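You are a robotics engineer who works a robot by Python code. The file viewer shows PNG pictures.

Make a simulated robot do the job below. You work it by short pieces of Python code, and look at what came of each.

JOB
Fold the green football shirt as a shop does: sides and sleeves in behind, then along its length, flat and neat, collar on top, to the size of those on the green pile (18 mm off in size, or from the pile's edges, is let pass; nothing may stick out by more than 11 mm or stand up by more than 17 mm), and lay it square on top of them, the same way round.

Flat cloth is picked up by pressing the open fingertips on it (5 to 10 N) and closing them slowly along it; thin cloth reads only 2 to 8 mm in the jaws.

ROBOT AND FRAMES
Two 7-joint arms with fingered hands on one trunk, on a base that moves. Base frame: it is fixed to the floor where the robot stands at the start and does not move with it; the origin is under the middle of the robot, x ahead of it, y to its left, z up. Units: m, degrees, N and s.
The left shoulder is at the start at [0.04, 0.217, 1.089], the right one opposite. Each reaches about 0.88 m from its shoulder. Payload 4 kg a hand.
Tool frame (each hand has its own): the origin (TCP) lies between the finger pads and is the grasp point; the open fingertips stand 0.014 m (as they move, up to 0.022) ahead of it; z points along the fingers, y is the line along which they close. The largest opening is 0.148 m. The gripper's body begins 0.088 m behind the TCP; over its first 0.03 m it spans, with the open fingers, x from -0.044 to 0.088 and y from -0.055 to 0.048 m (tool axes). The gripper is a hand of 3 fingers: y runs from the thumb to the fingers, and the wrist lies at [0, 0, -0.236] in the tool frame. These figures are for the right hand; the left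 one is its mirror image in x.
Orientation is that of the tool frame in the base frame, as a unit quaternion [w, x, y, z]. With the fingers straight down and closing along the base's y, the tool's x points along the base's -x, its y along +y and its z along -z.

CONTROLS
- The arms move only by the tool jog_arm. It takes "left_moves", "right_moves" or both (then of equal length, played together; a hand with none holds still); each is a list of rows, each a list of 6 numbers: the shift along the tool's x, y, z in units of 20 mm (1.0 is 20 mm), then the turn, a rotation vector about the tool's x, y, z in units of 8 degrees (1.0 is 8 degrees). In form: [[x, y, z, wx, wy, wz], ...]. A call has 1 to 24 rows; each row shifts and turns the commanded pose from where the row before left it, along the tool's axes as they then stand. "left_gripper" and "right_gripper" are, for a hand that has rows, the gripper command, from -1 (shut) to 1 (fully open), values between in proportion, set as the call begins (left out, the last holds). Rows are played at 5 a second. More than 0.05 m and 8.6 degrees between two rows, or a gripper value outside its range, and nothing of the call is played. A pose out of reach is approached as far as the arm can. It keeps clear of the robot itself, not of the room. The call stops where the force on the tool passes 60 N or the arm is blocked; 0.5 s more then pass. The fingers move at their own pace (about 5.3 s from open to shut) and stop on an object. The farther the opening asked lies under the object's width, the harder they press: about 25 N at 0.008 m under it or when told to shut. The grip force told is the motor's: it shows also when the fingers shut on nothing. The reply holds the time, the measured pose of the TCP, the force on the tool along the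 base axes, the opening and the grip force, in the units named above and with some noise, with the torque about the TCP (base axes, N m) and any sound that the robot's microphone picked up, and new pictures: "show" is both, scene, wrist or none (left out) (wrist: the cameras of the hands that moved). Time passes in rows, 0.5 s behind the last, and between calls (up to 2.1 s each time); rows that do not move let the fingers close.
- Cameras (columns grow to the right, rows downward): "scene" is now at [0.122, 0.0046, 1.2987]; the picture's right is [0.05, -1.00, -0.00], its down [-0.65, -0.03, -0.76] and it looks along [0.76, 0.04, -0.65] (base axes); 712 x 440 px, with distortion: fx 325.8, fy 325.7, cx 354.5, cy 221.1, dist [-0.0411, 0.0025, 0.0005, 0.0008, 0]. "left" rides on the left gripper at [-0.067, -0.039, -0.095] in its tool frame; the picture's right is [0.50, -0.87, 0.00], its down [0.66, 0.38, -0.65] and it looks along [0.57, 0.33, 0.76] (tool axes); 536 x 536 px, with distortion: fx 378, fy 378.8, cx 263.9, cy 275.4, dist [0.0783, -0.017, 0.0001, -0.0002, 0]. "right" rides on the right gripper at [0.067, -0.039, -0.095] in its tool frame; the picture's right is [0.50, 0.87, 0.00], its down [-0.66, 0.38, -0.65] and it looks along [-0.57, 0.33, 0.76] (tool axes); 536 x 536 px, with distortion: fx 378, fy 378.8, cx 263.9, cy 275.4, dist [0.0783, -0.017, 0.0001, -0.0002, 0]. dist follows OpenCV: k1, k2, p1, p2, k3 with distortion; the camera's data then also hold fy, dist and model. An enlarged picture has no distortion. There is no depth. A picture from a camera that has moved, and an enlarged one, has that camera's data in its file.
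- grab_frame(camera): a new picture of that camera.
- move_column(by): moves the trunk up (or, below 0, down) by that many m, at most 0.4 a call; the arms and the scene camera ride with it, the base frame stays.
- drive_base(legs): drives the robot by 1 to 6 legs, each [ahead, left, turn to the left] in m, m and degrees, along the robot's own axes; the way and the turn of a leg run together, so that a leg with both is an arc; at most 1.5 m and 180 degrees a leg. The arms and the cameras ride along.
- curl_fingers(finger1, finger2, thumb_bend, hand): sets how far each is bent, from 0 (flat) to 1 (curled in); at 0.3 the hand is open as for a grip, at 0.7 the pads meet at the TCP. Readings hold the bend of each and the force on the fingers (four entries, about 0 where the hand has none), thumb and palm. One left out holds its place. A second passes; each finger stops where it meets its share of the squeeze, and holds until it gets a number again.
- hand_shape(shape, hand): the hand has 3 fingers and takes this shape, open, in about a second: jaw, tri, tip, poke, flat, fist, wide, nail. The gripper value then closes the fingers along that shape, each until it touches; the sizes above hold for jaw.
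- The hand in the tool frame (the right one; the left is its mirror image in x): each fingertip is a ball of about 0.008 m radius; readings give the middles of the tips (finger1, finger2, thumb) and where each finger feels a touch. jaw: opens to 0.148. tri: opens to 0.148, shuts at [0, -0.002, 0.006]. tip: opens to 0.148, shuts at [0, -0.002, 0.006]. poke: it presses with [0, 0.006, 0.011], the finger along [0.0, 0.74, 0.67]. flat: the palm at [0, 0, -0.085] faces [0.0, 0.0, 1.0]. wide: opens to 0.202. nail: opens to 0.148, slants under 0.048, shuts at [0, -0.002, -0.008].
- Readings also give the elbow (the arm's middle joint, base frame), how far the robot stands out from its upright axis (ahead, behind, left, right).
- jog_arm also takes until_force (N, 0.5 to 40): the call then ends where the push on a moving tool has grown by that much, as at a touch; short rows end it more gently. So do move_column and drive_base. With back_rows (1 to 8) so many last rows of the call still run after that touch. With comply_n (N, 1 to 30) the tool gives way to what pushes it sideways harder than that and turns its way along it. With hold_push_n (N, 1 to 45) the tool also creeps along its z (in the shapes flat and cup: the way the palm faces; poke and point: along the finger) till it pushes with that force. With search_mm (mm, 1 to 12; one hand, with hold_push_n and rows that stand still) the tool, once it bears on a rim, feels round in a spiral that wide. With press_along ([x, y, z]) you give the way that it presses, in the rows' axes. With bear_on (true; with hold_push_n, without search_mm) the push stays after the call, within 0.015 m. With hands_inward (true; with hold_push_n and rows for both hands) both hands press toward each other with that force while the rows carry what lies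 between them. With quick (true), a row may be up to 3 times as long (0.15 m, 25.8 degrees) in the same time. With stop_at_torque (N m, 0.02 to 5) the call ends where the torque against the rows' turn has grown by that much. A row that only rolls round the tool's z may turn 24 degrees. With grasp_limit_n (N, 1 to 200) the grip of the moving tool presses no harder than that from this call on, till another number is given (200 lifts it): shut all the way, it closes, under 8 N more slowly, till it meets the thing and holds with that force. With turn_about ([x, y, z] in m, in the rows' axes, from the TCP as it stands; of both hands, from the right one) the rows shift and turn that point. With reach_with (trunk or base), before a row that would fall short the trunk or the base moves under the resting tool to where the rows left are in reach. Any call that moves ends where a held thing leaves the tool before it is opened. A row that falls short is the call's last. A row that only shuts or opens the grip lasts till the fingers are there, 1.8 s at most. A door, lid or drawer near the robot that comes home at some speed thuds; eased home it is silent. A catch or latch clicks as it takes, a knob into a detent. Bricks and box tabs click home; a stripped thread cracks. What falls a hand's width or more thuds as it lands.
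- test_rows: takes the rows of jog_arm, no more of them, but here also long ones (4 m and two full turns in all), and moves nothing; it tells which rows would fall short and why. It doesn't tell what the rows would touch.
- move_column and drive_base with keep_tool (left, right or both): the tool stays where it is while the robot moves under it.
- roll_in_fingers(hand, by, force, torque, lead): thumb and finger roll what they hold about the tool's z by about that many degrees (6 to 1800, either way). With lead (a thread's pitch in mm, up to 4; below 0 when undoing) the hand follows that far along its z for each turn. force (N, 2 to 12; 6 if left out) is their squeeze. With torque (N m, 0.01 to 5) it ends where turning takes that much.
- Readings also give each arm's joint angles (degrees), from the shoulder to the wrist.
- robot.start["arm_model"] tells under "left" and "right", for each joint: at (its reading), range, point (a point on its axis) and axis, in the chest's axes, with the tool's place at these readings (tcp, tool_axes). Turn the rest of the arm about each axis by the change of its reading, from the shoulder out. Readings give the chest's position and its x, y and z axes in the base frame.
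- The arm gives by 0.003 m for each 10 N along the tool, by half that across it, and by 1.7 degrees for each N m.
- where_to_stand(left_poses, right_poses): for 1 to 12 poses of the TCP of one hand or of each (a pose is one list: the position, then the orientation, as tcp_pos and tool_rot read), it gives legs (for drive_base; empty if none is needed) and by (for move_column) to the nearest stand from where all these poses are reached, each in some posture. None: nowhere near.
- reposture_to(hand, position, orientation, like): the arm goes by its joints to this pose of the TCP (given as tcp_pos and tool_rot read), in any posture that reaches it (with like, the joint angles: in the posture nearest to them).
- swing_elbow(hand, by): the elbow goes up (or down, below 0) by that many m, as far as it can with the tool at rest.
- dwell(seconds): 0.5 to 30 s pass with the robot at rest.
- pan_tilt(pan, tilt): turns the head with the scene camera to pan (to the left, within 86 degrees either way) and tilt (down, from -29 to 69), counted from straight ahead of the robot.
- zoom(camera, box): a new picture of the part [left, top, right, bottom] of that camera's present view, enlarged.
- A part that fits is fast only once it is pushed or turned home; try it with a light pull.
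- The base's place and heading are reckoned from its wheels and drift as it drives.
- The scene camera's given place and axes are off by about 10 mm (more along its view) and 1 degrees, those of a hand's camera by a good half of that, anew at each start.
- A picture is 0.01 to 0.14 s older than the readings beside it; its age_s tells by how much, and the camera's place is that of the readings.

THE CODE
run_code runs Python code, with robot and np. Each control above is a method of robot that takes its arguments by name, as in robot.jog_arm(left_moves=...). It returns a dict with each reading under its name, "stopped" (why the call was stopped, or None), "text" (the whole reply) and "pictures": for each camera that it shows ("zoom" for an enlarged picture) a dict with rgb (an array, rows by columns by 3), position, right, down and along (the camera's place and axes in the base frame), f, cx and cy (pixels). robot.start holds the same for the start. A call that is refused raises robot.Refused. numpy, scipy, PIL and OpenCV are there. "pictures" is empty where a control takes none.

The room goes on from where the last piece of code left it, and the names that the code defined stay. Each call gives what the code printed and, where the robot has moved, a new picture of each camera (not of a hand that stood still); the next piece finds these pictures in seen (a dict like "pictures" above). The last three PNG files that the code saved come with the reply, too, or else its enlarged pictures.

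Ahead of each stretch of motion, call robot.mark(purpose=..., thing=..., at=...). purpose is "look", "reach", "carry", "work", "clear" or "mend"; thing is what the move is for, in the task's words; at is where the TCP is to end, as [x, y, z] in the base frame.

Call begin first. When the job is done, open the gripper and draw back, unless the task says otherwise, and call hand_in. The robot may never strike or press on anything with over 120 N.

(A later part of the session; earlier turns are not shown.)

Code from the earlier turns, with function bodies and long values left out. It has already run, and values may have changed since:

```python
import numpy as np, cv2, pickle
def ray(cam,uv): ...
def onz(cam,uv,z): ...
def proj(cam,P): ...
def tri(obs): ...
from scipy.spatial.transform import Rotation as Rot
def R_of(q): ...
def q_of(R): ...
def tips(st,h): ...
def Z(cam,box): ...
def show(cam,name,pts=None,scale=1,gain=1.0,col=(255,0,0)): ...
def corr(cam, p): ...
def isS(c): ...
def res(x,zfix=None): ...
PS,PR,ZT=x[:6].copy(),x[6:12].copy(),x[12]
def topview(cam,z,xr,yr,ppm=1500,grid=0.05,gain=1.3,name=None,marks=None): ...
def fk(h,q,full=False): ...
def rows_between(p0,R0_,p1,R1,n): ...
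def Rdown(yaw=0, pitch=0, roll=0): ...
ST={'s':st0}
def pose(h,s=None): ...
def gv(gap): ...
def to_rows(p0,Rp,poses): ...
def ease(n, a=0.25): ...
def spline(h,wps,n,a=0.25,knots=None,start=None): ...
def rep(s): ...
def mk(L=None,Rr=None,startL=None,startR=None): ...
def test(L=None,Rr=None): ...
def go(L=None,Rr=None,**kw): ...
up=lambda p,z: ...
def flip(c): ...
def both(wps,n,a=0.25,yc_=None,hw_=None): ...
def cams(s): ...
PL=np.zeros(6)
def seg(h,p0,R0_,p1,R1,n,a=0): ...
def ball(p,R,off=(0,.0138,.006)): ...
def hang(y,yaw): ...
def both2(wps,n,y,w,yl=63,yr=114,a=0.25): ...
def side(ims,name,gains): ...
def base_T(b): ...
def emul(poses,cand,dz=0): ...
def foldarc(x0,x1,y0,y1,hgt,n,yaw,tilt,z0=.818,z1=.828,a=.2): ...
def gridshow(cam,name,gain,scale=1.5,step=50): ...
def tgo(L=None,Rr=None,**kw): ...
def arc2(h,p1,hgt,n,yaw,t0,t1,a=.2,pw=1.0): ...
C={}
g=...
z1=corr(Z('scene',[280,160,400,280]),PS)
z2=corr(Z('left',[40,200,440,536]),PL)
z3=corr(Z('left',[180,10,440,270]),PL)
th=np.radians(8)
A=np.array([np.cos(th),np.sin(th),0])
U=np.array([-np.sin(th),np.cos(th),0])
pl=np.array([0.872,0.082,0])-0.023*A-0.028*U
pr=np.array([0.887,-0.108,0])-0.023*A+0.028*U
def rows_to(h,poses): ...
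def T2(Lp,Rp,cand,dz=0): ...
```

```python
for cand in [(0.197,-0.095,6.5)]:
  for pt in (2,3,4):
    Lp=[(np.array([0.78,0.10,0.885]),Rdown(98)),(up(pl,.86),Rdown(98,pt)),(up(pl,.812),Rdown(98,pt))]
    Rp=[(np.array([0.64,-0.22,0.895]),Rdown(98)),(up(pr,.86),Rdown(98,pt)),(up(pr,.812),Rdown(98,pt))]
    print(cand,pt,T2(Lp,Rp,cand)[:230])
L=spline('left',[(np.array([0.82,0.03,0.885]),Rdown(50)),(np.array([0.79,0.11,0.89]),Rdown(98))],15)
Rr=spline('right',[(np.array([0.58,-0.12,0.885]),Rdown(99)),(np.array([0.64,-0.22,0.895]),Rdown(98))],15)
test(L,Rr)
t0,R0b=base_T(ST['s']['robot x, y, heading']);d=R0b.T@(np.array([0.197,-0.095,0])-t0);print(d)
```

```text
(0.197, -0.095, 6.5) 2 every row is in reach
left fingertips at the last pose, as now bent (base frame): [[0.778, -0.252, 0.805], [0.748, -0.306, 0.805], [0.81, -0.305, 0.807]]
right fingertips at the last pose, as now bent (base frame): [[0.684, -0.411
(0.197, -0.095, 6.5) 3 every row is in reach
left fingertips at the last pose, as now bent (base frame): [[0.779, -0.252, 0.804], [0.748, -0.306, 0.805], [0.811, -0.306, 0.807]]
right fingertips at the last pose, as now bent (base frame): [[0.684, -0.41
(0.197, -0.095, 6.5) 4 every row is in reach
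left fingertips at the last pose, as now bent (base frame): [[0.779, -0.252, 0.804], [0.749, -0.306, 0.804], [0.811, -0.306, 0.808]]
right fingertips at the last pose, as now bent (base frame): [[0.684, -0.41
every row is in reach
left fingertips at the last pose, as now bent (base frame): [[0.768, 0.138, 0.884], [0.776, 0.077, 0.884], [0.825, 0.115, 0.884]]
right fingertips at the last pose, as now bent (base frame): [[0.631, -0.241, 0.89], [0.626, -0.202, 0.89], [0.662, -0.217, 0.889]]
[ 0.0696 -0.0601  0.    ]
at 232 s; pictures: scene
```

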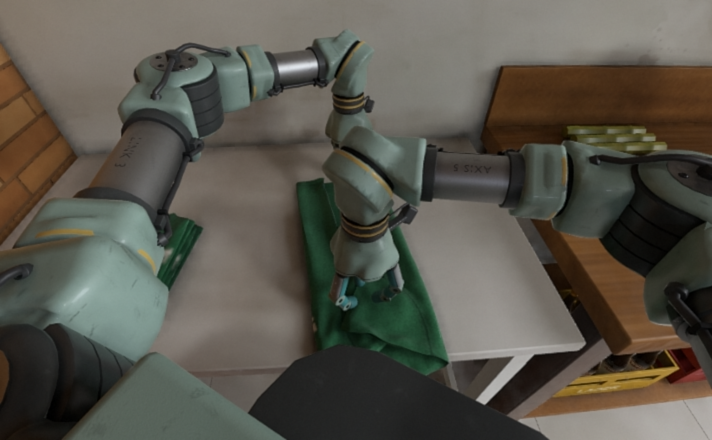

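```python
sc=C['scene']
for uv in [(1170/2,688/2),(1030/2,708/2),(1065/2,704/2)]:
    print(uv,onz(sc,np.array(uv),0.802),onz(sc,np.array(uv),0.775))
print([k for k in robot.start.keys()])
print(robot.start['text'][:3000])
z1=corr(Z('scene',[420,310,640,440]),PS); show(z1,'a.png',gain=2.2,scale=1.5)
```

```text
(585.0, 344.0) [[ 0.4633 -0.3949  0.802 ]] [[ 0.474  -0.4151  0.775 ]]
(515.0, 354.0) [[ 0.4553 -0.278   0.802 ]] [[ 0.4656 -0.2918  0.775 ]]
(532.5, 352.0) [[ 0.4566 -0.3062  0.802 ]] [[ 0.4669 -0.3216  0.775 ]]
['stopped', 'text', 't', 'left_tcp_pos', 'left_tool_rot', 'left_wrist_force', 'left_torque', 'left_finger_gap', 'left_gripper_force', 'left_shape', 'left_bend', 'left_finger forces', 'left_fingertips', 'left_joint angles', 'left_elbow', 'right_tcp_pos', 'right_tool_rot', 'right_wrist_force', 'right_torque', 'right_finger_gap', 'right_gripper_force', 'right_shape', 'right_bend', 'right_finger forces', 'right_fingertips', 'right_joint angles', 'right_elbow', 'trunk travel left (down, up)', 'robot x, y, heading', 'stands out', 'chest position', 'chest axes', 'head pan, tilt', 'pictures', 'arm_model']
t: 0.0
left_tcp_pos: [0.4257, 0.1542, 1.0704]
left_tool_rot: [-0.001, -0.001, 1.0, 0.0]
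left_wrist_force: [0.0, 0.0, 0.0]
left_torque: [0.0, 0.0, 0.0]
left_finger_gap: 0.148
left_gripper_force: 0.0
left_shape: jaw
left_bend: [0.3, 0.3, 0.3]
left_finger forces: [0.0, 0.0, 0.0, 0.1, 0.0, 0.0]
left_fingertips: [[-0.0708, 0.0416, 0.0054], [0.0708, 0.0394, 0.0056], [0.0007, -0.0828, 0.0056]]
left_joint angles: [118.5, 35.5, -87.8, 105.2, -107.3, 126.7, -61.8]
left_elbow: [0.316, 0.404, 1.24]
right_tcp_pos: [0.4218, -0.1618, 1.0579]
right_tool_rot: [0.001, -0.002, 1.0, -0.002]
right_wrist_force: [0.0, 0.0, 0.0]
right_torque: [0.0, 0.0, 0.0]
right_finger_gap: 0.148
right_gripper_force: 0.0
right_shape: jaw
right_bend: [0.3, 0.3, 0.3]
right_finger forces: [0.0, 0.1, 0.0, 0.0, 0.1, 0.1]
right_fingertips: [[0.0716, 0.0409, 0.0054], [-0.0713, 0.041, 0.0057], [-0.0002, -0.0818, 0.0064]]
right_joint angles: [110.5, 36.5, -78.2, 107.9, -117.6, 136.3, 115.2]
right_elbow: [0.329, -0.41, 1.204]
trunk travel left (down, up): [-0.259, 0.247]
robot x, y, heading: [0.0015, -0.0008, 0.1]
stands out: [0.52, 0.28, 0.47, 0.48]
chest position: [0.0048, -0.0001, 1.0881]
chest axes: [[1.0, 0.0, -0.0044], [0.0, 1.0, 0.0], [0.0044, 0.0, 1.0]]
head pan, tilt: [2.7, 40.1]
at 232 s; pictures: a.png
```

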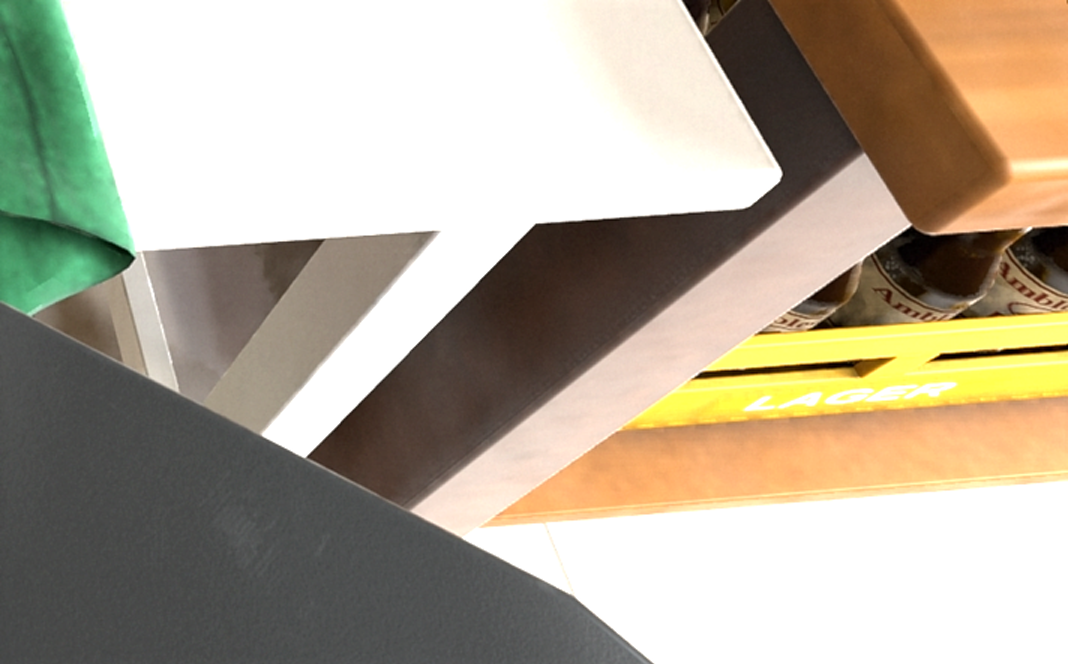

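```python
P0=robot.start['pictures']
ang=np.radians(np.arange(0,360,10))
for k,n,g_ in (('left','a.png',4),('right','b.png',2)):
    c=P0[k]
    pts=np.array([[0.28*np.cos(a),0.28*np.sin(a),0.25] for a in ang]+[[0.28*np.cos(a),0.28*np.sin(a),0.05] for a in ang])
    show(c,n,pts=pts,scale=1.6,gain=g_)
```

```text
at 232 s; pictures: a.png, b.png
```

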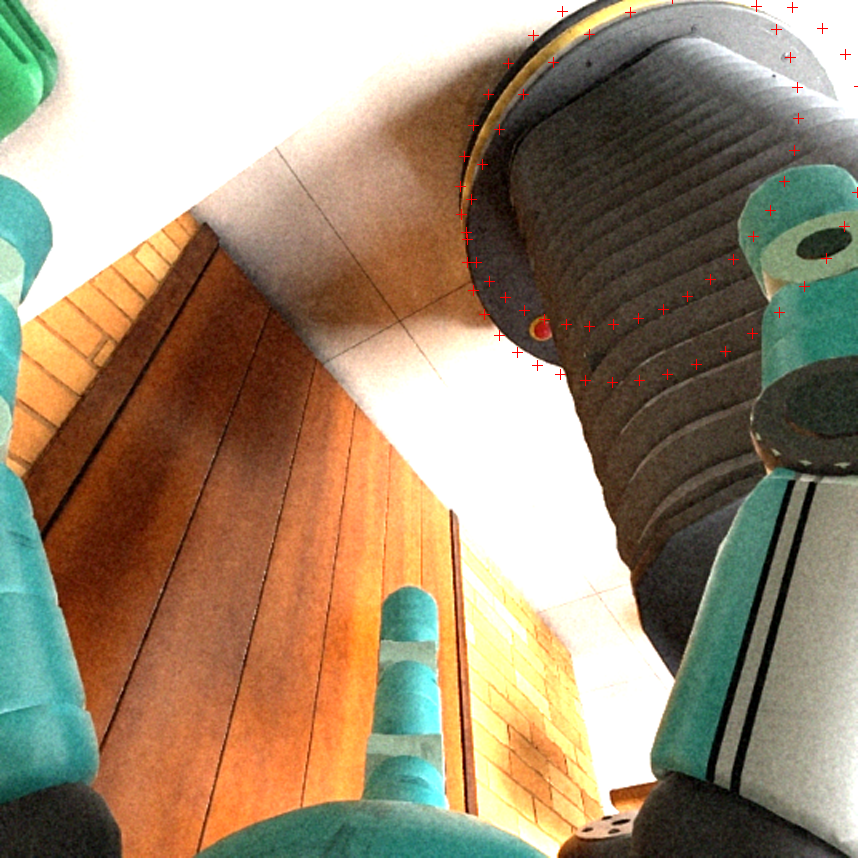

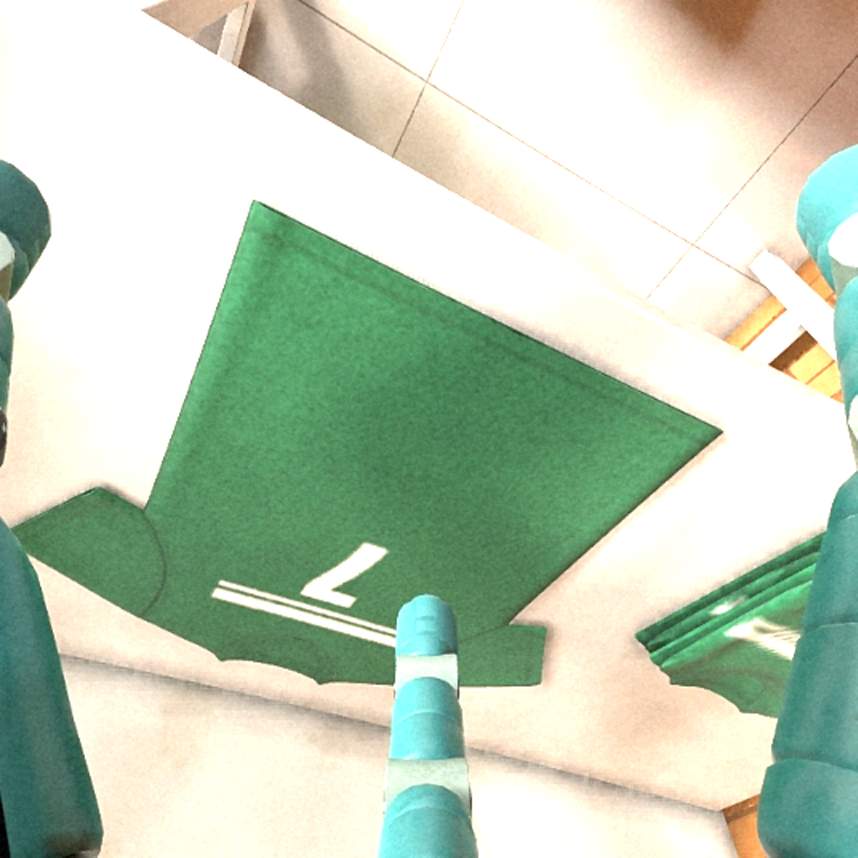

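```python
robot.mark(purpose='reach',thing="the shirt's hem",at=[0.79,0.11,0.89])
s=tgo(L,Rr,left_gripper=gv(0.03),right_gripper=gv(0.03))
def leg_to(cand):
    b=ST['s']['robot x, y, heading'];t0,R0b=base_T(b);d=R0b.T@(np.array([cand[0],cand[1],0])-t0)
    dt=cand[2]-b[2];t=np.radians(dt)
    V=np.eye(2) if abs(t)<1e-4 else np.array([[np.sin(t)/t,-(1-np.cos(t))/t],[(1-np.cos(t))/t,np.sin(t)/t]])
    v=np.linalg.solve(V,d[:2]);return [float(v[0]),float(v[1]),float(dt)]
if not s['stopped']:
    lg=leg_to((0.196,-0.095,6.5));print(lg)
    s=rep(robot.drive_base(legs=[lg],keep_tool='both'))
    if not s['stopped']:
        robot.mark(purpose='look',thing='the green football shirt',at=list(s['left_tcp_pos']))
        s=rep(robot.pan_tilt(pan=0,tilt=45))
```

```text
t 235.6 stopped None base [0.1678, -0.0078, -30.7] chest z 1.0884
left [0.7895, 0.1102, 0.8903] z [-0.  0. -1.] y [-0.99 -0.14 -0.  ] F [0.4, -0.5, -0.2] gap 0.0311 gf 0.0 ff [0.0, 0.0, 0.0, 0.0, 0.0, 0.0] q [97.7, 65.2, -93.2, 96.2, -124.5, 114.4, 32.0] elb [0.626, 0.34, 1.112]
right [0.6399, -0.2205, 0.8953] z [-0. -0. -1.] y [-0.99 -0.14  0.  ] F [0.8, 0.8, 0.2] gap 0.03 gf 0.1 ff [0.1, 0.0, 0.1, 0.0, 0.1, 0.0] q [99.8, 1.5, -97.1, 75.0, -111.7, 104.1, 1.2] elb [0.408, -0.382, 1.148]
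[0.04666759858313411, -0.08076253138390685, 37.2]
t 241.5 stopped None base [0.1925, -0.0947, 6.0] chest z 1.089
left [0.7916, 0.1055, 0.8906] z [ 0. -0. -1.] y [-0.99 -0.14  0.  ] F [0.1, 0.1, 0.1] gap 0.0311 gf 0.2 ff [0.0, 0.1, 0.0, 0.0, 0.1, 0.0] q [96.1, 19.7, -94.3, 64.5, -119.5, 109.8, 10.8] elb [0.549, 0.254, 1.125]
right [0.6409, -0.2251, 0.8951] z [-0.  0. -1.] y [-0.99 -0.14 -0.  ] F [0.5, 0.6, 0.4] gap 0.0302 gf 0.1 ff [0.1, 0.0, 0.1, 0.1, 0.0, 0.0] q [98.9, 41.7, -93.2, 118.1, -117.8, 108.3, 39.8] elb [0.5691, -0.498, 1.133]
t 242.8 stopped None base [0.1924, -0.0947, 6.0] chest z 1.089
left [0.7915, 0.105, 0.8903] z [ 0. -0. -1.] y [-0.99 -0.14  0.  ] F [0.2, 0.0, -0.1] gap 0.0311 gf 0.0 ff [0.1, 0.0, 0.1, 0.0, 0.1, 0.0] q [96.0, 19.7, -94.3, 64.5, -119.6, 109.8, 10.9] elb [0.549, 0.254, 1.125]
right [0.6409, -0.2252, 0.8951] z [-0.  0. -1.] y [-0.99 -0.14 -0.  ] F [0.4, 0.5, 0.5] gap 0.0302 gf 0.2 ff [0.1, 0.0, 0.0, 0.0, 0.1, 0.0] q [98.9, 41.7, -93.2, 118.1, -117.8, 108.3, 39.8] elb [0.569, -0.497, 1.133]
at 243 s; pictures: scene, right, left
```

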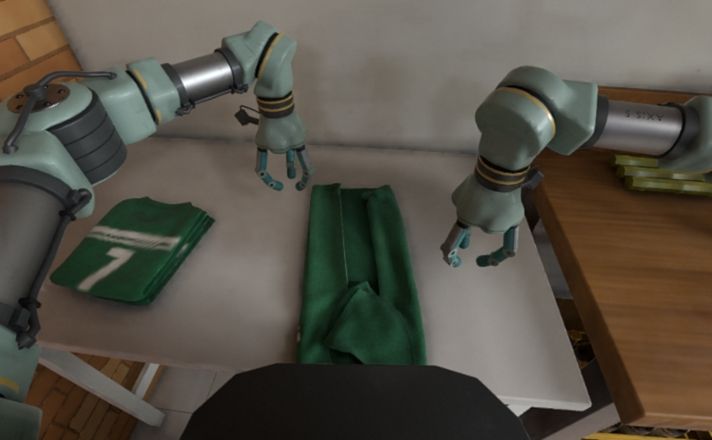

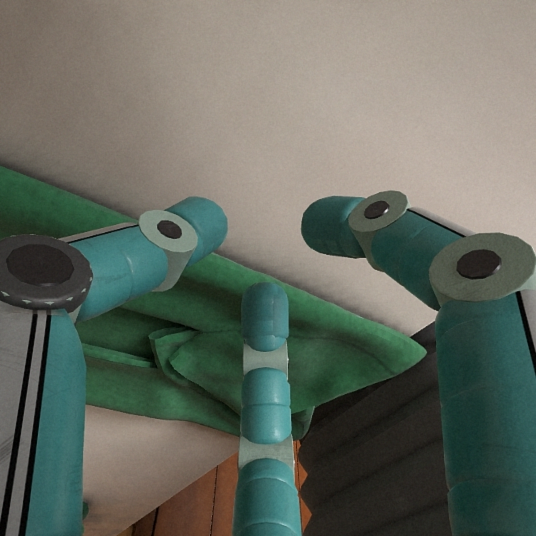

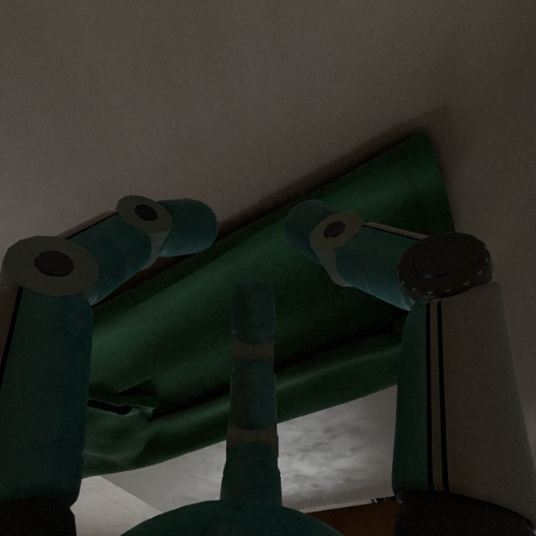

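```python
C=cams(seen)
zs=corr(Z('scene',[240,170,490,375]),PS); show(zs,'a.png',gain=2.2,scale=1.8)
topview(zs,0.812,(0.42,0.94),(-0.25,0.15),ppm=2000,gain=2.2,name='b.png')
zp=corr(Z('scene',[30,180,240,320]),PS); topview(zp,0.838,(0.46,0.82),(0.22,0.56),ppm=2400,gain=2.4,name='c.png')
```

```text
at 243 s; pictures: a.png, b.png, c.png
```

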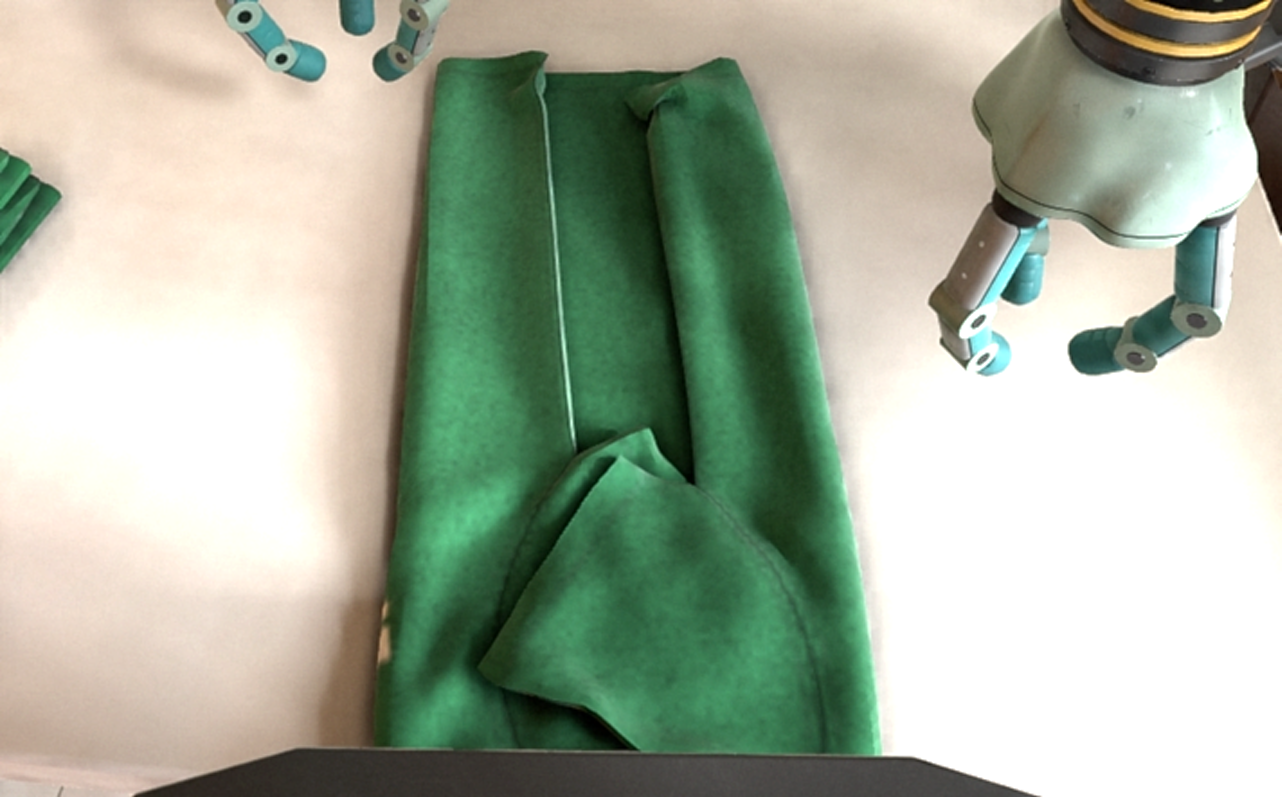

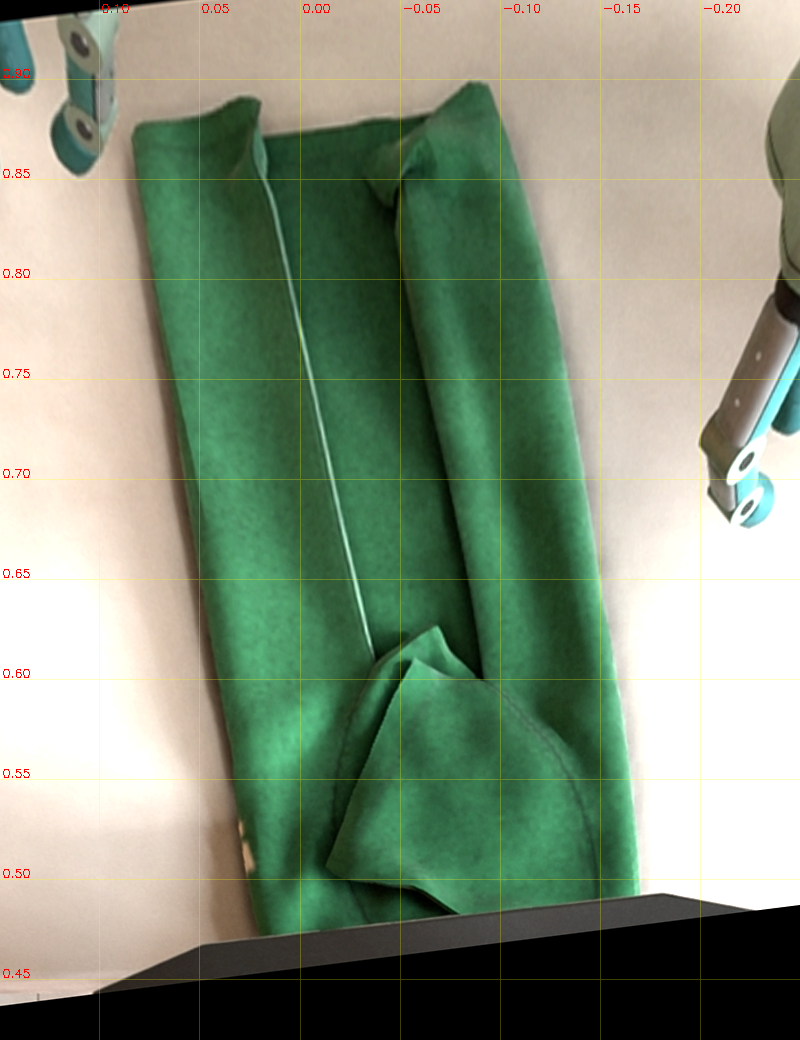

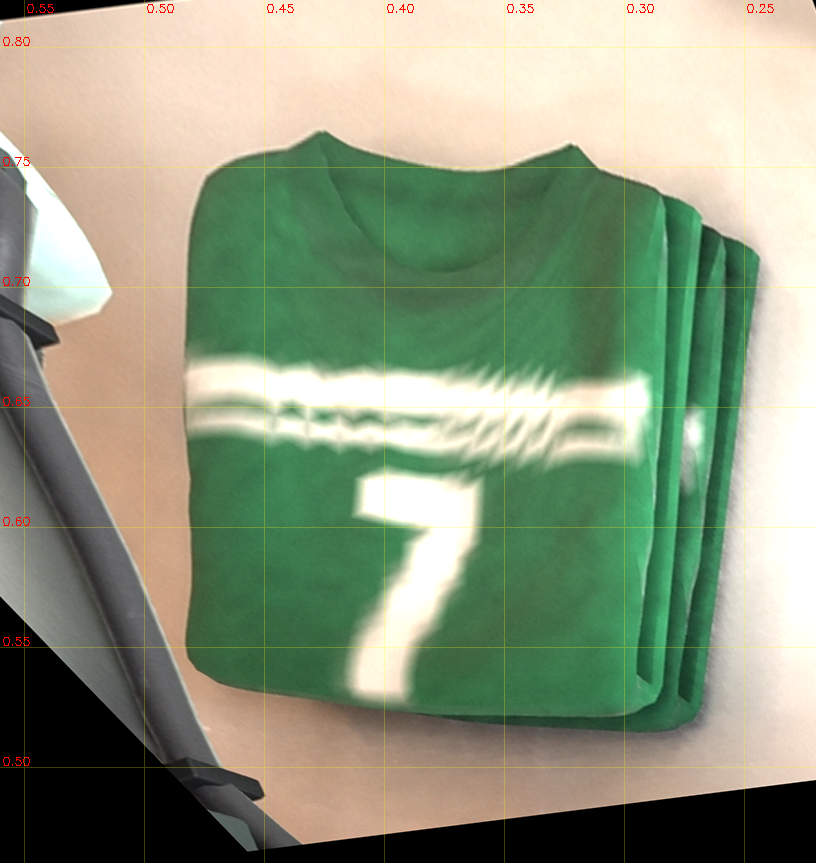

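```python
pl=np.array([0.851,0.053,0]);pr=np.array([0.863,-0.078,0])
for pt in (2,3,4,5,6):
    Lp=[(up(pl,.85),Rdown(98,pt)),(up(pl,.812),Rdown(98,pt))]
    Rp=[(up(pr,.85),Rdown(98,pt)),(up(pr,.812),Rdown(98,pt))]
    print(pt,T2(Lp,Rp,ST['s']['robot x, y, heading']).split('left fingertips')[0])
```

```text
2 every row is in reach

3 every row is in reach

4 every row is in reach

5 every row is in reach

6 every row is in reach
at 243 s; pictures: scene
```

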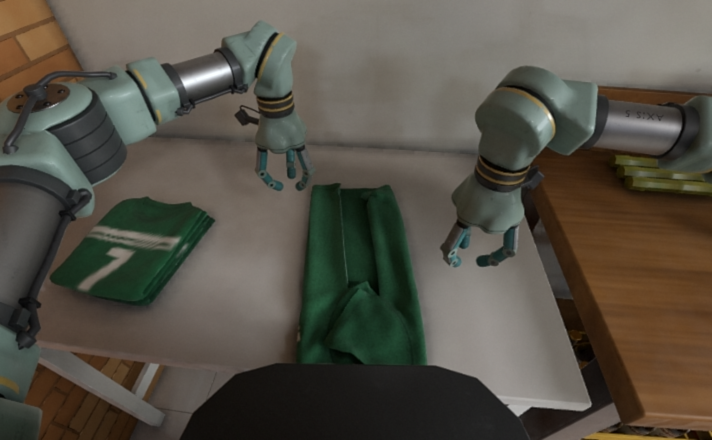

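```python
b=ST['s']['robot x, y, heading']
for pt in (0,1):
    Lp=[(up(pl,.85),Rdown(98,pt)),(up(pl,.812),Rdown(98,pt))]
    Rp=[(up(pr,.85),Rdown(98,pt)),(up(pr,.812),Rdown(98,pt))]
    print(pt,T2(Lp,Rp,b).split('left fingertips')[0])
def Rh(pitch,head=8,yaw=90):  # pitch about the strip's own cross axis
    return Rot.from_euler('z',head,degrees=True).as_matrix()@Rdown(yaw,pitch)
for back in (0.15,0.22,0.28,0.34):
    cand=(b[0]-back*A[0],b[1]-back*A[1],b[2])
    seqs=[(0.36,0.88,20),(0.42,0.84,40),(0.43,0.84,60),(0.45,0.81,70),(0.45,0.80,85)]
    Lp=[(up(pl-t*A,z),Rh(p)) for t,z,p in seqs];Rp=[(up(pr-t*A,z),Rh(p)) for t,z,p in seqs]
    print(back,np.round(cand,3),T2(Lp,Rp,cand).split('left fingertips')[0])
```

```text
0 right hand would fall short: row 2 (row 2: the arm is stretched; short by 0.01 m and 0.0 degrees; the last pose is in reach with the trunk moved by -0.05 m; with reach_with the robot looks for a place from which the rows are in reach)

1 every row is in reach

0.15 [ 0.044 -0.116  6.   ] left hand would fall short: row 2, 3, 4, 5 (row 2: joint 4, 5 at its end (1 is at the shoulder); short by 0.005 m and 1.0 degrees; no clear posture reaches the last pose from here; it does with the base -0.141 m ahead and 0.141 to the left; it does with the tool turned by [-3.0, 0.0, -30.0] degrees about the base axes; with reach_with the robot looks for a place from which the rows are in reach)
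right hand would fall short: row 2, 3, 4, 5 (row 2: joint 4, 5 at its end (1 is at the shoulder); short by 0.005 m and 1.0 degrees; no clear posture reaches the last pose from here; it does with the base 0.0 m ahead and 0.2 to the left; it does with the tool turned by [3.0, 0.0, 30.0] degrees about the base axes; with reach_with the robot looks for a place from which the rows are in reach)

0.22 [-0.025 -0.125  6.   ] left hand would fall short: row 3, 4, 5 (row 3: joint 3, 5 at its end (1 is at the shoulder); short by 0.008 m and 15.0 degrees; the last pose is in reach with the trunk moved by -0.05 m; with reach_with the robot looks for a place from which the rows are in reach)
right hand would fall short: row 3, 4, 5 (row 3: joint 3, 5 at its end (1 is at the shoulder); short by 0.008 m and 16.0 degrees; the last pose is in reach with the trunk moved by -0.05 m; with reach_with the robot looks for a place from which the rows are in reach)

0.28 [-0.085 -0.134  6.   ] left hand would fall short: row 3, 4, 5 (row 3: joint 3, 5 at its end (1 is at the shoulder); short by 0.007 m and 13.0 degrees; another posture of the arm reaches the last pose; with reach_with the robot looks for a place from which the rows are in reach)
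right hand would fall short: row 3, 4, 5 (row 3: joint 3, 5 at its end (1 is at the shoulder); short by 0.007 m and 13.0 degrees; another posture of the arm reaches the last pose; with reach_with the robot looks for a place from which the rows are in reach)

0.34 [-0.144 -0.142  6.   ] left hand would fall short: row 3, 4, 5 (row 3: joint 3, 5 at its end (1 is at the shoulder); short by 0.005 m and 9.0 degrees; another posture of the arm reaches the last pose; with reach_with the robot looks for a place from which the rows are in reach)
right hand would fall short: row 3, 4, 5 (row 3: joint 3, 5 at its end (1 is at the shoulder); short by 0.005 m and 10.0 degrees; another posture of the arm reaches the last pose; with reach_with the robot looks for a place from which the rows are in reach)
at 243 s; pictures: scene
```

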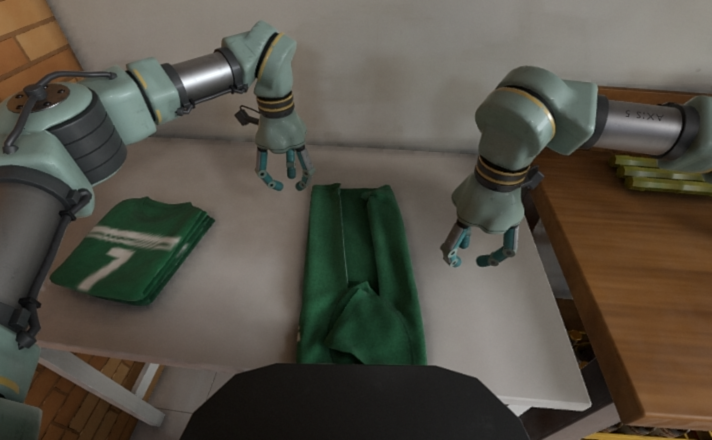

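```python
AM=robot.start['arm_model']
from scipy.optimize import least_squares
print(AM['right']['range'])
def ik_all(h,p,R,q0,nsw=13):
    # p,R in chest frame; sweep joint 3 and solve the other six from q0 by continuation
    out=[];rng=np.array(AM[h]['range'])
    def solve(q,j3):
        def f(x):
            qq=np.r_[x[:2],j3,x[2:]];P,Rt=fk(h,qq)
            return np.r_[(P-p)*10,Rot.from_matrix(Rt.T@R).as_rotvec()]
        r=least_squares(f,np.r_[q[:2],q[3:]],max_nfev=60)
        return np.r_[r.x[:2],j3,r.x[2:]],np.linalg.norm(r.fun)
    for seq in (np.arange(-90,1,15),np.arange(-105,-140,-15)):
        q=np.array(q0,float)
        for j3 in seq:
            q,e=solve(q,j3)
            if e<1e-3:
                qq=q.copy()
                if qq[5]<0: qq[5]=-qq[5];qq[4]+=180;qq[6]+=180
                qq[4]=(qq[4]+270)%360-270;qq[6]=(qq[6]+180)%360-180
                out.append((qq,fk(h,q,True)[2][3]))
    return sorted(out,key=lambda o:o[0][2])
def Rc(pitch,inw,h,head=0):
    sg=1 if h=='right' else -1
    # pitch about the cross axis of a hand that leans inward by inw about its closing line
    R0=Rdown(90,0,sg*inw)
    return Rot.from_euler('z',head,degrees=True).as_matrix()@Rot.from_euler('y',-pitch,degrees=True).as_matrix()@R0
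q0=[60,30,-90,110,-140,60,30]
for d,dz,pt,inw in [(0.50,-0.29,45,0),(0.50,-0.29,60,0),(0.50,-0.29,60,25),(0.50,-0.29,80,25),(0.50,-0.15,60,0),(0.50,-0.15,60,25),(0.50,-0.15,80,25),(0.56,-0.15,80,0),(0.56,-0.29,80,0)]:
    print(d,dz,pt,inw)
    for qq,el in ik_all('right',np.array([d,-0.07,dz]),Rc(pt,inw,'right'),q0): print('   ',qq.round(0),el.round(2))
```

```text
[[-66.0, 170.0], [-23.0, 147.0], [-147.0, 147.0], [2.0, 144.0], [-164.0, 164.0], [-164.0, 164.0], [-172.0, 172.0]]
0.5 -0.29 45 0
    [ 104.   11. -135.  126. -173.   90.  109.] [ 0.39 -0.26  0.07]
    [  92.   20. -120.  126. -180.  103.   89.] [ 0.39 -0.31  0.  ]
    [  80.   24. -105.  126. -190.  114.   70.] [ 0.37 -0.34 -0.07]
    [  67.   26.  -90.  126. -200.  123.   51.] [ 0.35 -0.35 -0.13]
    [  55.   24.  -75.  126. -212.  131.   32.] [ 0.32 -0.34 -0.19]
    [  42.   20.  -60.  126. -224.  137.   12.] [ 0.28 -0.31 -0.25]
    [  30.   11.  -45.  126. -236.  139.   -8.] [ 0.24 -0.26 -0.3 ]
    [  20.   -3.  -30.  126. -243.  133.  -26.] [ 0.19 -0.18 -0.33]
    [  12.  -21.  -15.  126. -246.  119.  -41.] [ 0.14 -0.08 -0.32]
    [  10.  -40.    0.  126. -243.  101.  -54.] [ 0.11  0.02 -0.27]
0.5 -0.29 60 0
    [  93.   10. -135.  128. -203.  119.   98.] [ 0.4  -0.26  0.  ]
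    [  81.   19. -120.  128. -214.  125.   76.] [ 0.38 -0.31 -0.06]
    [  69.   24. -105.  128. -223.  128.   59.] [ 0.36 -0.34 -0.13]
    [  56.   26.  -90.  128. -229.  128.   44.] [ 0.32 -0.35 -0.19]
    [  43.   24.  -75.  128. -234.  125.   30.] [ 0.28 -0.34 -0.24]
    [  31.   19.  -60.  128. -237.  119.   18.] [ 0.23 -0.31 -0.29]
    [  19.   10.  -45.  128. -237.  111.    5.] [ 0.17 -0.26 -0.33]
    [   8.   -3.  -30.  128. -235.   99.   -9.] [ 0.12 -0.18 -0.35]
    [   0.  -22.  -15.  128. -230.   84.  -27.] [ 0.07 -0.07 -0.33]
    [  -3.  -42.    0.  128. -221.   71.  -48.] [ 0.05  0.03 -0.27]
0.5 -0.29 60 25
    [  90.   32. -135.  129. -216.   79.  108.] [ 0.36 -0.39 -0.02]
    [  80.   38. -120.  129. -212.   76.   95.] [ 0.33 -0.42 -0.07]
    [  68.   42. -105.  129. -207.   73.   82.] [ 0.3  -0.44 -0.11]
    [  56.   43.  -90.  129. -203.   72.   70.] [ 0.27 -0.44 -0.16]
    [  45.   42.  -75.  129. -200.   72.   58.] [ 0.25 -0.44 -0.2 ]
    [  33.   38.  -60.  129. -196.   72.   44.] [ 0.21 -0.42 -0.24]
    [  23.   32.  -45.  129. -192.   74.   28.] [ 0.18 -0.39 -0.29]
    [  13.   21.  -30.  129. -189.   78.    8.] [ 0.14 -0.33 -0.33]
    [   7.    6.  -15.  129. -188.   85.  -16.] [ 0.11 -0.25 -0.36]
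    [   4.  -13.    0.  129. -191.   94.  -43.] [ 0.09 -0.14 -0.35]
0.5 -0.29 80 25
    [  78.   31. -135.  124. -248.   97.   96.] [ 0.35 -0.39 -0.09]
    [  67.   38. -120.  124. -244.   86.   90.] [ 0.31 -0.42 -0.13]
    [  56.   41. -105.  124. -241.   77.   84.] [ 0.28 -0.44 -0.17]
    [  45.   42.  -90.  124. -236.   69.   77.] [ 0.24 -0.44 -0.2 ]
    [  33.   41.  -75.  124. -231.   61.   68.] [ 0.2  -0.44 -0.24]
    [  22.   38.  -60.  124. -223.   53.   57.] [ 0.17 -0.42 -0.28]
    [  12.   31.  -45.  124. -212.   47.   41.] [ 0.12 -0.39 -0.31]
    [   3.   21.  -30.  124. -194.   43.   16.] [ 0.08 -0.33 -0.34]
    [  -3.    6.  -15.  124. -175.   46.  -17.] [ 0.05 -0.25 -0.36]
    [  -6.  -12.    0.  124. -163.   57.  -50.] [ 0.03 -0.14 -0.36]
0.5 -0.15 60 0
    [ 123.    7. -135.  137. -174.  100.  115.] [ 0.35 -0.24  0.18]
    [ 110.   17. -120.  137. -184.  117.   90.] [ 0.38 -0.3   0.11]
    [  96.   22. -105.  137. -197.  131.   66.] [ 0.38 -0.33  0.03]
    [  83.   24.  -90.  137. -214.  146.   41.] [ 0.38 -0.34 -0.04]
    [  69.   22.  -75.  137. -235.  161.   12.] [ 0.36 -0.33 -0.12]
    [ 42.   7. -45. 137.  76. 185. -54.] [ 0.3  -0.24 -0.25]
    [  30.   -9.  -30.  137.   37.  212. -106.] [ 0.24 -0.15 -0.3 ]
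    [  20.  -31.  -15.  137.    8.  238. -151.] [ 0.17 -0.02 -0.28]
    [ 16. -54.   0. 137.  -7. 262. 173.] [ 0.13  0.08 -0.2 ]
0.5 -0.15 60 25
    [ 116.   32. -135.  140. -195.   73.  112.] [ 0.33 -0.39  0.12]
    [ 105.   39. -120.  140. -189.   76.   95.] [ 0.33 -0.43  0.06]
    [  93.   43. -105.  140. -186.   80.   81.] [ 0.32 -0.44  0.01]
    [  81.   44.  -90.  140. -184.   84.   68.] [ 0.31 -0.45 -0.04]
    [  69.   43.  -75.  140. -184.   89.   55.] [ 0.31 -0.44 -0.1 ]
    [  57.   39.  -60.  140. -184.   95.   41.] [ 0.29 -0.43 -0.15]
    [  46.   32.  -45.  140. -187.  103.   25.] [ 0.28 -0.39 -0.21]
    [  36.   21.  -30.  140. -193.  114.    4.] [ 0.26 -0.33 -0.26]
    [  29.    4.  -15.  140. -205.  127.  -25.] [ 0.24 -0.24 -0.3 ]
    [  26.  -16.    0.  140. -222.  140.  -59.] [ 0.22 -0.12 -0.3 ]
0.5 -0.15 80 25
    [ 101.   32. -135.  141. -231.  100.   94.] [ 0.35 -0.39  0.04]
    [  90.   39. -120.  141. -227.   94.   83.] [ 0.33 -0.43 -0.01]
    [  78.   43. -105.  141. -222.   89.   73.] [ 0.31 -0.44 -0.07]
    [  66.   44.  -90.  141. -218.   85.   63.] [ 0.29 -0.45 -0.11]
    [  53.   43.  -75.  141. -214.   83.   53.] [ 0.27 -0.44 -0.16]
    [  42.   39.  -60.  141. -209.   80.   41.] [ 0.25 -0.43 -0.21]
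    [  30.   32.  -45.  141. -203.   79.   26.] [ 0.22 -0.39 -0.26]
    [  21.   21.  -30.  141. -197.   80.    6.] [ 0.18 -0.33 -0.31]
    [  14.    4.  -15.  141. -191.   85.  -19.] [ 0.15 -0.23 -0.35]
    [  11.  -16.    0.  141. -190.   94.  -48.] [ 0.13 -0.11 -0.34]
0.56 -0.15 80 0
    [ 106.   10. -135.  128. -213.  127.   93.] [ 0.39 -0.26  0.08]
    [  94.   19. -120.  128. -224.  131.   71.] [ 0.39 -0.31  0.02]
    [  82.   24. -105.  128. -232.  131.   55.] [ 0.38 -0.34 -0.05]
    [  69.   26.  -90.  128. -236.  128.   42.] [ 0.36 -0.35 -0.12]
    [  56.   24.  -75.  128. -239.  122.   31.] [ 0.33 -0.34 -0.18]
    [  44.   19.  -60.  128. -240.  114.   21.] [ 0.29 -0.31 -0.24]
    [  32.   10.  -45.  128. -238.  103.    9.] [ 0.25 -0.26 -0.3 ]
    [  21.   -3.  -30.  128. -235.   90.   -5.] [ 0.19 -0.18 -0.33]
    [  13.  -22.  -15.  128. -226.   75.  -24.] [ 0.14 -0.07 -0.32]
    [  10.  -42.    0.  128. -214.   64.  -48.] [ 0.11  0.03 -0.26]
0.56 -0.29 80 0
    [  82.   12. -135.  113. -233.  128.   87.] [ 0.39 -0.27 -0.07]
    [  72.   20. -120.  113. -239.  123.   74.] [ 0.37 -0.32 -0.12]
    [  61.   24. -105.  113. -243.  115.   65.] [ 0.33 -0.34 -0.17]
    [  49.   25.  -90.  113. -244.  106.   57.] [ 0.3  -0.35 -0.22]
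    [  38.   24.  -75.  113. -244.   97.   51.] [ 0.25 -0.34 -0.27]
    [  27.   20.  -60.  113. -243.   85.   43.] [ 0.21 -0.32 -0.31]
    [  16.   12.  -45.  113. -240.   73.   34.] [ 0.16 -0.27 -0.34]
    [   7.    0.  -30.  113. -234.   58.   22.] [ 0.11 -0.2  -0.36]
    [   1.  -15.  -15.  113. -221.   44.    1.] [ 0.07 -0.12 -0.35]
    [  -1.  -31.    0.  113. -198.   36.  -32.] [ 0.06 -0.03 -0.31]
at 243 s; pictures: none, as the robot has not moved
```

```python
def ik_j3(h,p,R,j3,q):
    def f(x):
        qq=np.r_[x[:2],j3,x[2:]];P,Rt=fk(h,qq)
        return np.r_[(P-p)*10,Rot.from_matrix(Rt.T@R).as_rotvec()]
    r=least_squares(f,np.r_[q[:2],q[3:]],max_nfev=40,method='lm')
    return np.r_[r.x[:2],j3,r.x[2:]],np.linalg.norm(r.fun)
def Rv(pitch,inw,h,head=0):
    sg=1 if h=='right' else -1
    return Rot.from_euler('z',head+sg*inw,degrees=True).as_matrix()@Rdown(90,pitch)
import time;t_=time.time()
for inw in (0,20):
 for dz in (-0.29,-0.17,-0.05):
  for d in (0.58,0.68,0.78):
    res=[]
    for j3 in (-120,-90,-60,-30):
        q=np.array([80,25,j3,100,-150,90,40.]);best=None
        for pt in (40,50,60,70,80,90):
            q,e=ik_j3('right',np.array([d,-0.075,dz]),Rv(pt,inw,'right'),j3,q)
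            if e<1e-3 and q[5]>0 and q[4]>-162 and q[3]<142: best=(pt,int(q[5]))
        res.append(best)
    print(inw,dz,d,res)
print(time.time()-t_)
```

```text
0 -0.29 0.58 [(40, 79), None, None, None]
0 -0.29 0.68 [(40, 61), None, None, None]
0 -0.29 0.78 [(50, 46), (50, 59), None, None]
0 -0.17 0.58 [(50, 85), (40, 105), None, None]
0 -0.17 0.68 [(50, 68), (40, 89), None, None]
0 -0.17 0.78 [(60, 55), (50, 69), None, None]
0 -0.05 0.58 [(60, 86), (50, 108), None, None]
0 -0.05 0.68 [(60, 71), (50, 92), None, None]
0 -0.05 0.78 [(70, 59), (60, 73), None, None]
20 -0.29 0.58 [(40, 59), None, None, None]
20 -0.29 0.68 [(50, 43), (40, 63), None, None]
20 -0.29 0.78 [(50, 24), (60, 32), (60, 42), None]
20 -0.17 0.58 [(50, 62), (40, 84), None, None]
20 -0.17 0.68 [(50, 45), (50, 66), (40, 94), None]
20 -0.17 0.78 [(60, 28), (60, 43), (60, 57), None]
20 -0.05 0.58 [(60, 61), (60, 81), (40, 116), None]
20 -0.05 0.68 [(60, 45), (60, 65), (50, 94), None]
20 -0.05 0.78 [(70, 30), (70, 44), (70, 58), None]
3.9868452548980713
at 243 s; pictures: none, as the robot has not moved
```

```python
def wrapq(q):
    q=q.copy();q[4:]=(q[4:]+180)%360-180;return q
for h,sy in (('right',-1),('left',1)):
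  for j3 in (-90,-60):
    q=np.array([90,20,j3,60,-10,-110,-80. if h=='right' else -80.])
    print(h,j3)
    for d,dz,pt in [(0.66,-0.27,2),(0.58,-0.19,20),(0.55,-0.25,40),(0.55,-0.27,60),(0.55,-0.29,75),(0.55,-0.29,90),(0.60,-0.29,90),(0.55,-0.1,70),(0.5,0.02,45),(0.45,0.0,20),(0.5,-0.1,0),(0.56,-0.23,-15)]:
        q,e=ik_j3(h,np.array([d,sy*0.07,dz]),Rv(pt,0,h),j3,q)
        print('  ',d,dz,pt,wrapq(q).round(0),round(e,4),fk(h,q,True)[2][3].round(2))
```

```text
right -90
   0.66 -0.27 2 [  86.    1.  -90.   32.  119. -103. -116.] 0.0 [ 0.4  -0.19 -0.02]
   0.58 -0.19 20 [  94.   22.  -90.   94.  106. -103.  -76.] 0.0 [ 0.38 -0.32  0.02]
   0.55 -0.25 40 [  79.   26.  -90.  116.   75. -110.  -54.] 0.0 [ 0.37 -0.35 -0.06]
   0.55 -0.27 60 [  64.   26.  -90.  121.   43. -117.  -50.] 0.0 [ 0.34 -0.35 -0.15]
   0.55 -0.29 75 [  51.   26.  -90.  117.   12. -111.  -54.] 0.0 [ 0.3  -0.35 -0.21]
   0.55 -0.29 90 [  44.   25.  -90.  109.  -14. -104.  -53.] 0.0 [ 0.27 -0.34 -0.25]
   0.6 -0.29 90 [ 48.  23. -90. 100. -13. -96. -52.] 0.0 [ 0.3  -0.33 -0.23]
   0.55 -0.1 70 [  86.   25.  -90.  132.   66. -134.  -36.] 0.0 [ 0.38 -0.35 -0.02]
   0.5 0.02 45 [ 122.   26.  -90.  120.  113. -111.  -50.] 0.0 [ 0.33 -0.35  0.18]
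   0.45 0.0 20 [ 123.   25.  -90.  109.  140. -111.  -59.] 0.0 [ 0.32 -0.34  0.19]
   0.5 -0.1 0 [ 106.   21.  -90.   89.  145. -118.  -71.] 0.0 [ 0.37 -0.32  0.1 ]
   0.56 -0.23 -15 [  89.    9.  -90.   53.  144. -125.  -91.] 0.0 [ 0.4  -0.24 -0.  ]
right -60
   0.66 -0.27 2 [  79.   -1.  -60.   32.   97. -116. -112.] 0.0 [ 0.4  -0.18 -0.05]
   0.58 -0.19 20 [  74.   17.  -60.   94.  107. -137.  -66.] 0.0 [ 0.38 -0.3  -0.08]
   0.55 -0.25 40 [  55.   20.  -60.  116.   74. -133.  -65.] 0.0 [ 0.33 -0.32 -0.18]
   0.55 -0.27 60 [  39.   20.  -60.  121.   30. -115.  -81.] 0.0 [ 0.27 -0.32 -0.26]
   0.55 -0.29 75 [ 28.  20. -60. 117.  -5. -92. -88.] 0.0 [ 0.21 -0.32 -0.3 ]
   0.55 -0.29 90 [ 22.  19. -60. 109. -34. -76. -82.] 0.0 [ 0.18 -0.31 -0.32]
   0.6 -0.29 90 [ 28.  18. -60. 100. -32. -72. -80.] 0.0 [ 0.21 -0.31 -0.31]
   0.55 -0.1 70 [  60.   19.  -60.  132.   57. -143.  -62.] 0.0 [ 0.35 -0.31 -0.16]
   0.5 0.02 45 [ 98.  20. -60. 120. 169. 165.   9.] 0.0 [ 0.38 -0.32  0.06]
   0.45 0.0 20 [ 101.   19.  -60.  109. -164.  165.   13.] 0.0 [ 0.38 -0.31  0.08]
   0.5 -0.1 0 [  87.   16.  -60.   89. -174.  170.   -9.] 0.0 [ 0.39 -0.29  0.  ]
   0.56 -0.23 -15 [  78.    6.  -60.   53. -174.  156.  -23.] 0.0 [ 0.4  -0.23 -0.06]
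left -90
   0.66 -0.27 2 [  86.    1.  -90.   32.  119. -103. -116.] 0.0 [ 0.4   0.19 -0.02]
   0.58 -0.19 20 [  94.   22.  -90.   94.  106. -103.  -76.] 0.0 [0.38 0.32 0.02]
   0.55 -0.25 40 [  79.   26.  -90.  116.   75. -110.  -54.] 0.0 [ 0.37  0.35 -0.06]
   0.55 -0.27 60 [  64.   26.  -90.  121.   43. -117.  -50.] 0.0 [ 0.34  0.35 -0.15]
   0.55 -0.29 75 [  51.   26.  -90.  117.   12. -111.  -55.] 0.0 [ 0.3   0.35 -0.21]
   0.55 -0.29 90 [  44.   25.  -90.  109.  -14. -104.  -53.] 0.0 [ 0.27  0.34 -0.25]
   0.6 -0.29 90 [ 48.  23. -90. 100. -13. -96. -52.] 0.0 [ 0.3   0.33 -0.23]
   0.55 -0.1 70 [  86.   25.  -90.  132.   66. -134.  -36.] 0.0 [ 0.38  0.34 -0.02]
   0.5 0.02 45 [ 122.   26.  -90.  120.  113. -111.  -50.] 0.0 [0.33 0.35 0.18]
   0.45 0.0 20 [ 123.   25.  -90.  109.  140. -111.  -59.] 0.0 [0.32 0.34 0.19]
   0.5 -0.1 0 [ 106.   21.  -90.   89.  145. -118.  -71.] 0.0 [0.37 0.32 0.1 ]
   0.56 -0.23 -15 [  89.    9.  -90.   53.  144. -125.  -91.] 0.0 [ 0.4   0.24 -0.  ]
left -60
   0.66 -0.27 2 [  79.   -1.  -60.   32.   97. -116. -112.] 0.0 [ 0.4   0.18 -0.05]
   0.58 -0.19 20 [  74.   17.  -60.   94.  107. -137.  -66.] 0.0 [ 0.38  0.3  -0.08]
   0.55 -0.25 40 [  55.   20.  -60.  116.   74. -134.  -65.] 0.0 [ 0.33  0.32 -0.18]
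   0.55 -0.27 60 [  39.   20.  -60.  121.   30. -115.  -81.] 0.0 [ 0.27  0.32 -0.26]
   0.55 -0.29 75 [ 28.  20. -60. 117.  -5. -92. -88.] 0.0 [ 0.21  0.32 -0.3 ]
   0.55 -0.29 90 [ 22.  19. -60. 109. -34. -76. -82.] 0.0 [ 0.18  0.31 -0.32]
   0.6 -0.29 90 [ 28.  18. -60. 100. -32. -72. -80.] 0.0 [ 0.21  0.31 -0.31]
   0.55 -0.1 70 [  60.   19.  -60.  132.   57. -143.  -62.] 0.0 [ 0.35  0.31 -0.16]
   0.5 0.02 45 [ 98.  20. -60. 120. 169. 166.   9.] 0.0 [0.38 0.32 0.06]
   0.45 0.0 20 [ 101.   19.  -60.  109. -164.  165.   13.] 0.0 [0.38 0.31 0.08]
   0.5 -0.1 0 [  87.   16.  -60.   89. -174.  170.   -9.] 0.0 [0.39 0.29 0.  ]
   0.56 -0.23 -15 [  78.    6.  -60.   53. -174.  156.  -23.] 0.0 [ 0.4   0.23 -0.06]
at 243 s; pictures: none, as the robot has not moved
```

```python
robot.mark(purpose='reach',thing="the shirt's hem",at=[0.851,0.053,0.818])
L=spline('left',[(np.array([0.835,0.068,0.878]),Rdown(98,1)),(up(pl,.852),Rdown(98,2))],12)
Rr=spline('right',[(np.array([0.80,-0.115,0.885]),Rdown(98,1)),(up(pr,.852),Rdown(98,2))],12)
s=tgo(L,Rr)
```

```text
t 246.7 stopped None base [0.1924, -0.0947, 6.0] chest z 1.089
left [0.8506, 0.0553, 0.8518] z [ 0.03  0.   -1.  ] y [-0.99 -0.14 -0.03] F [0.1, -0.6, 0.1] gap 0.0311 gf 0.0 ff [0.1, 0.1, 0.1, 0.0, 0.1, 0.0] q [91.7, 3.2, -95.3, 36.4, -118.9, 104.4, 2.0] elb [0.575, 0.152, 1.098]
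right [0.8659, -0.0765, 0.8521] z [ 0.03 -0.   -1.  ] y [-0.99 -0.14 -0.03] F [0.6, 0.4, 0.0] gap 0.0302 gf 0.0 ff [0.0, 0.1, 0.0, 0.0, 0.0, 0.0] q [92.4, -3.4, -100.2, 27.6, -113.6, 103.7, -3.6] elb [0.612, -0.219, 1.1]
at 247 s; pictures: scene, right, left
```

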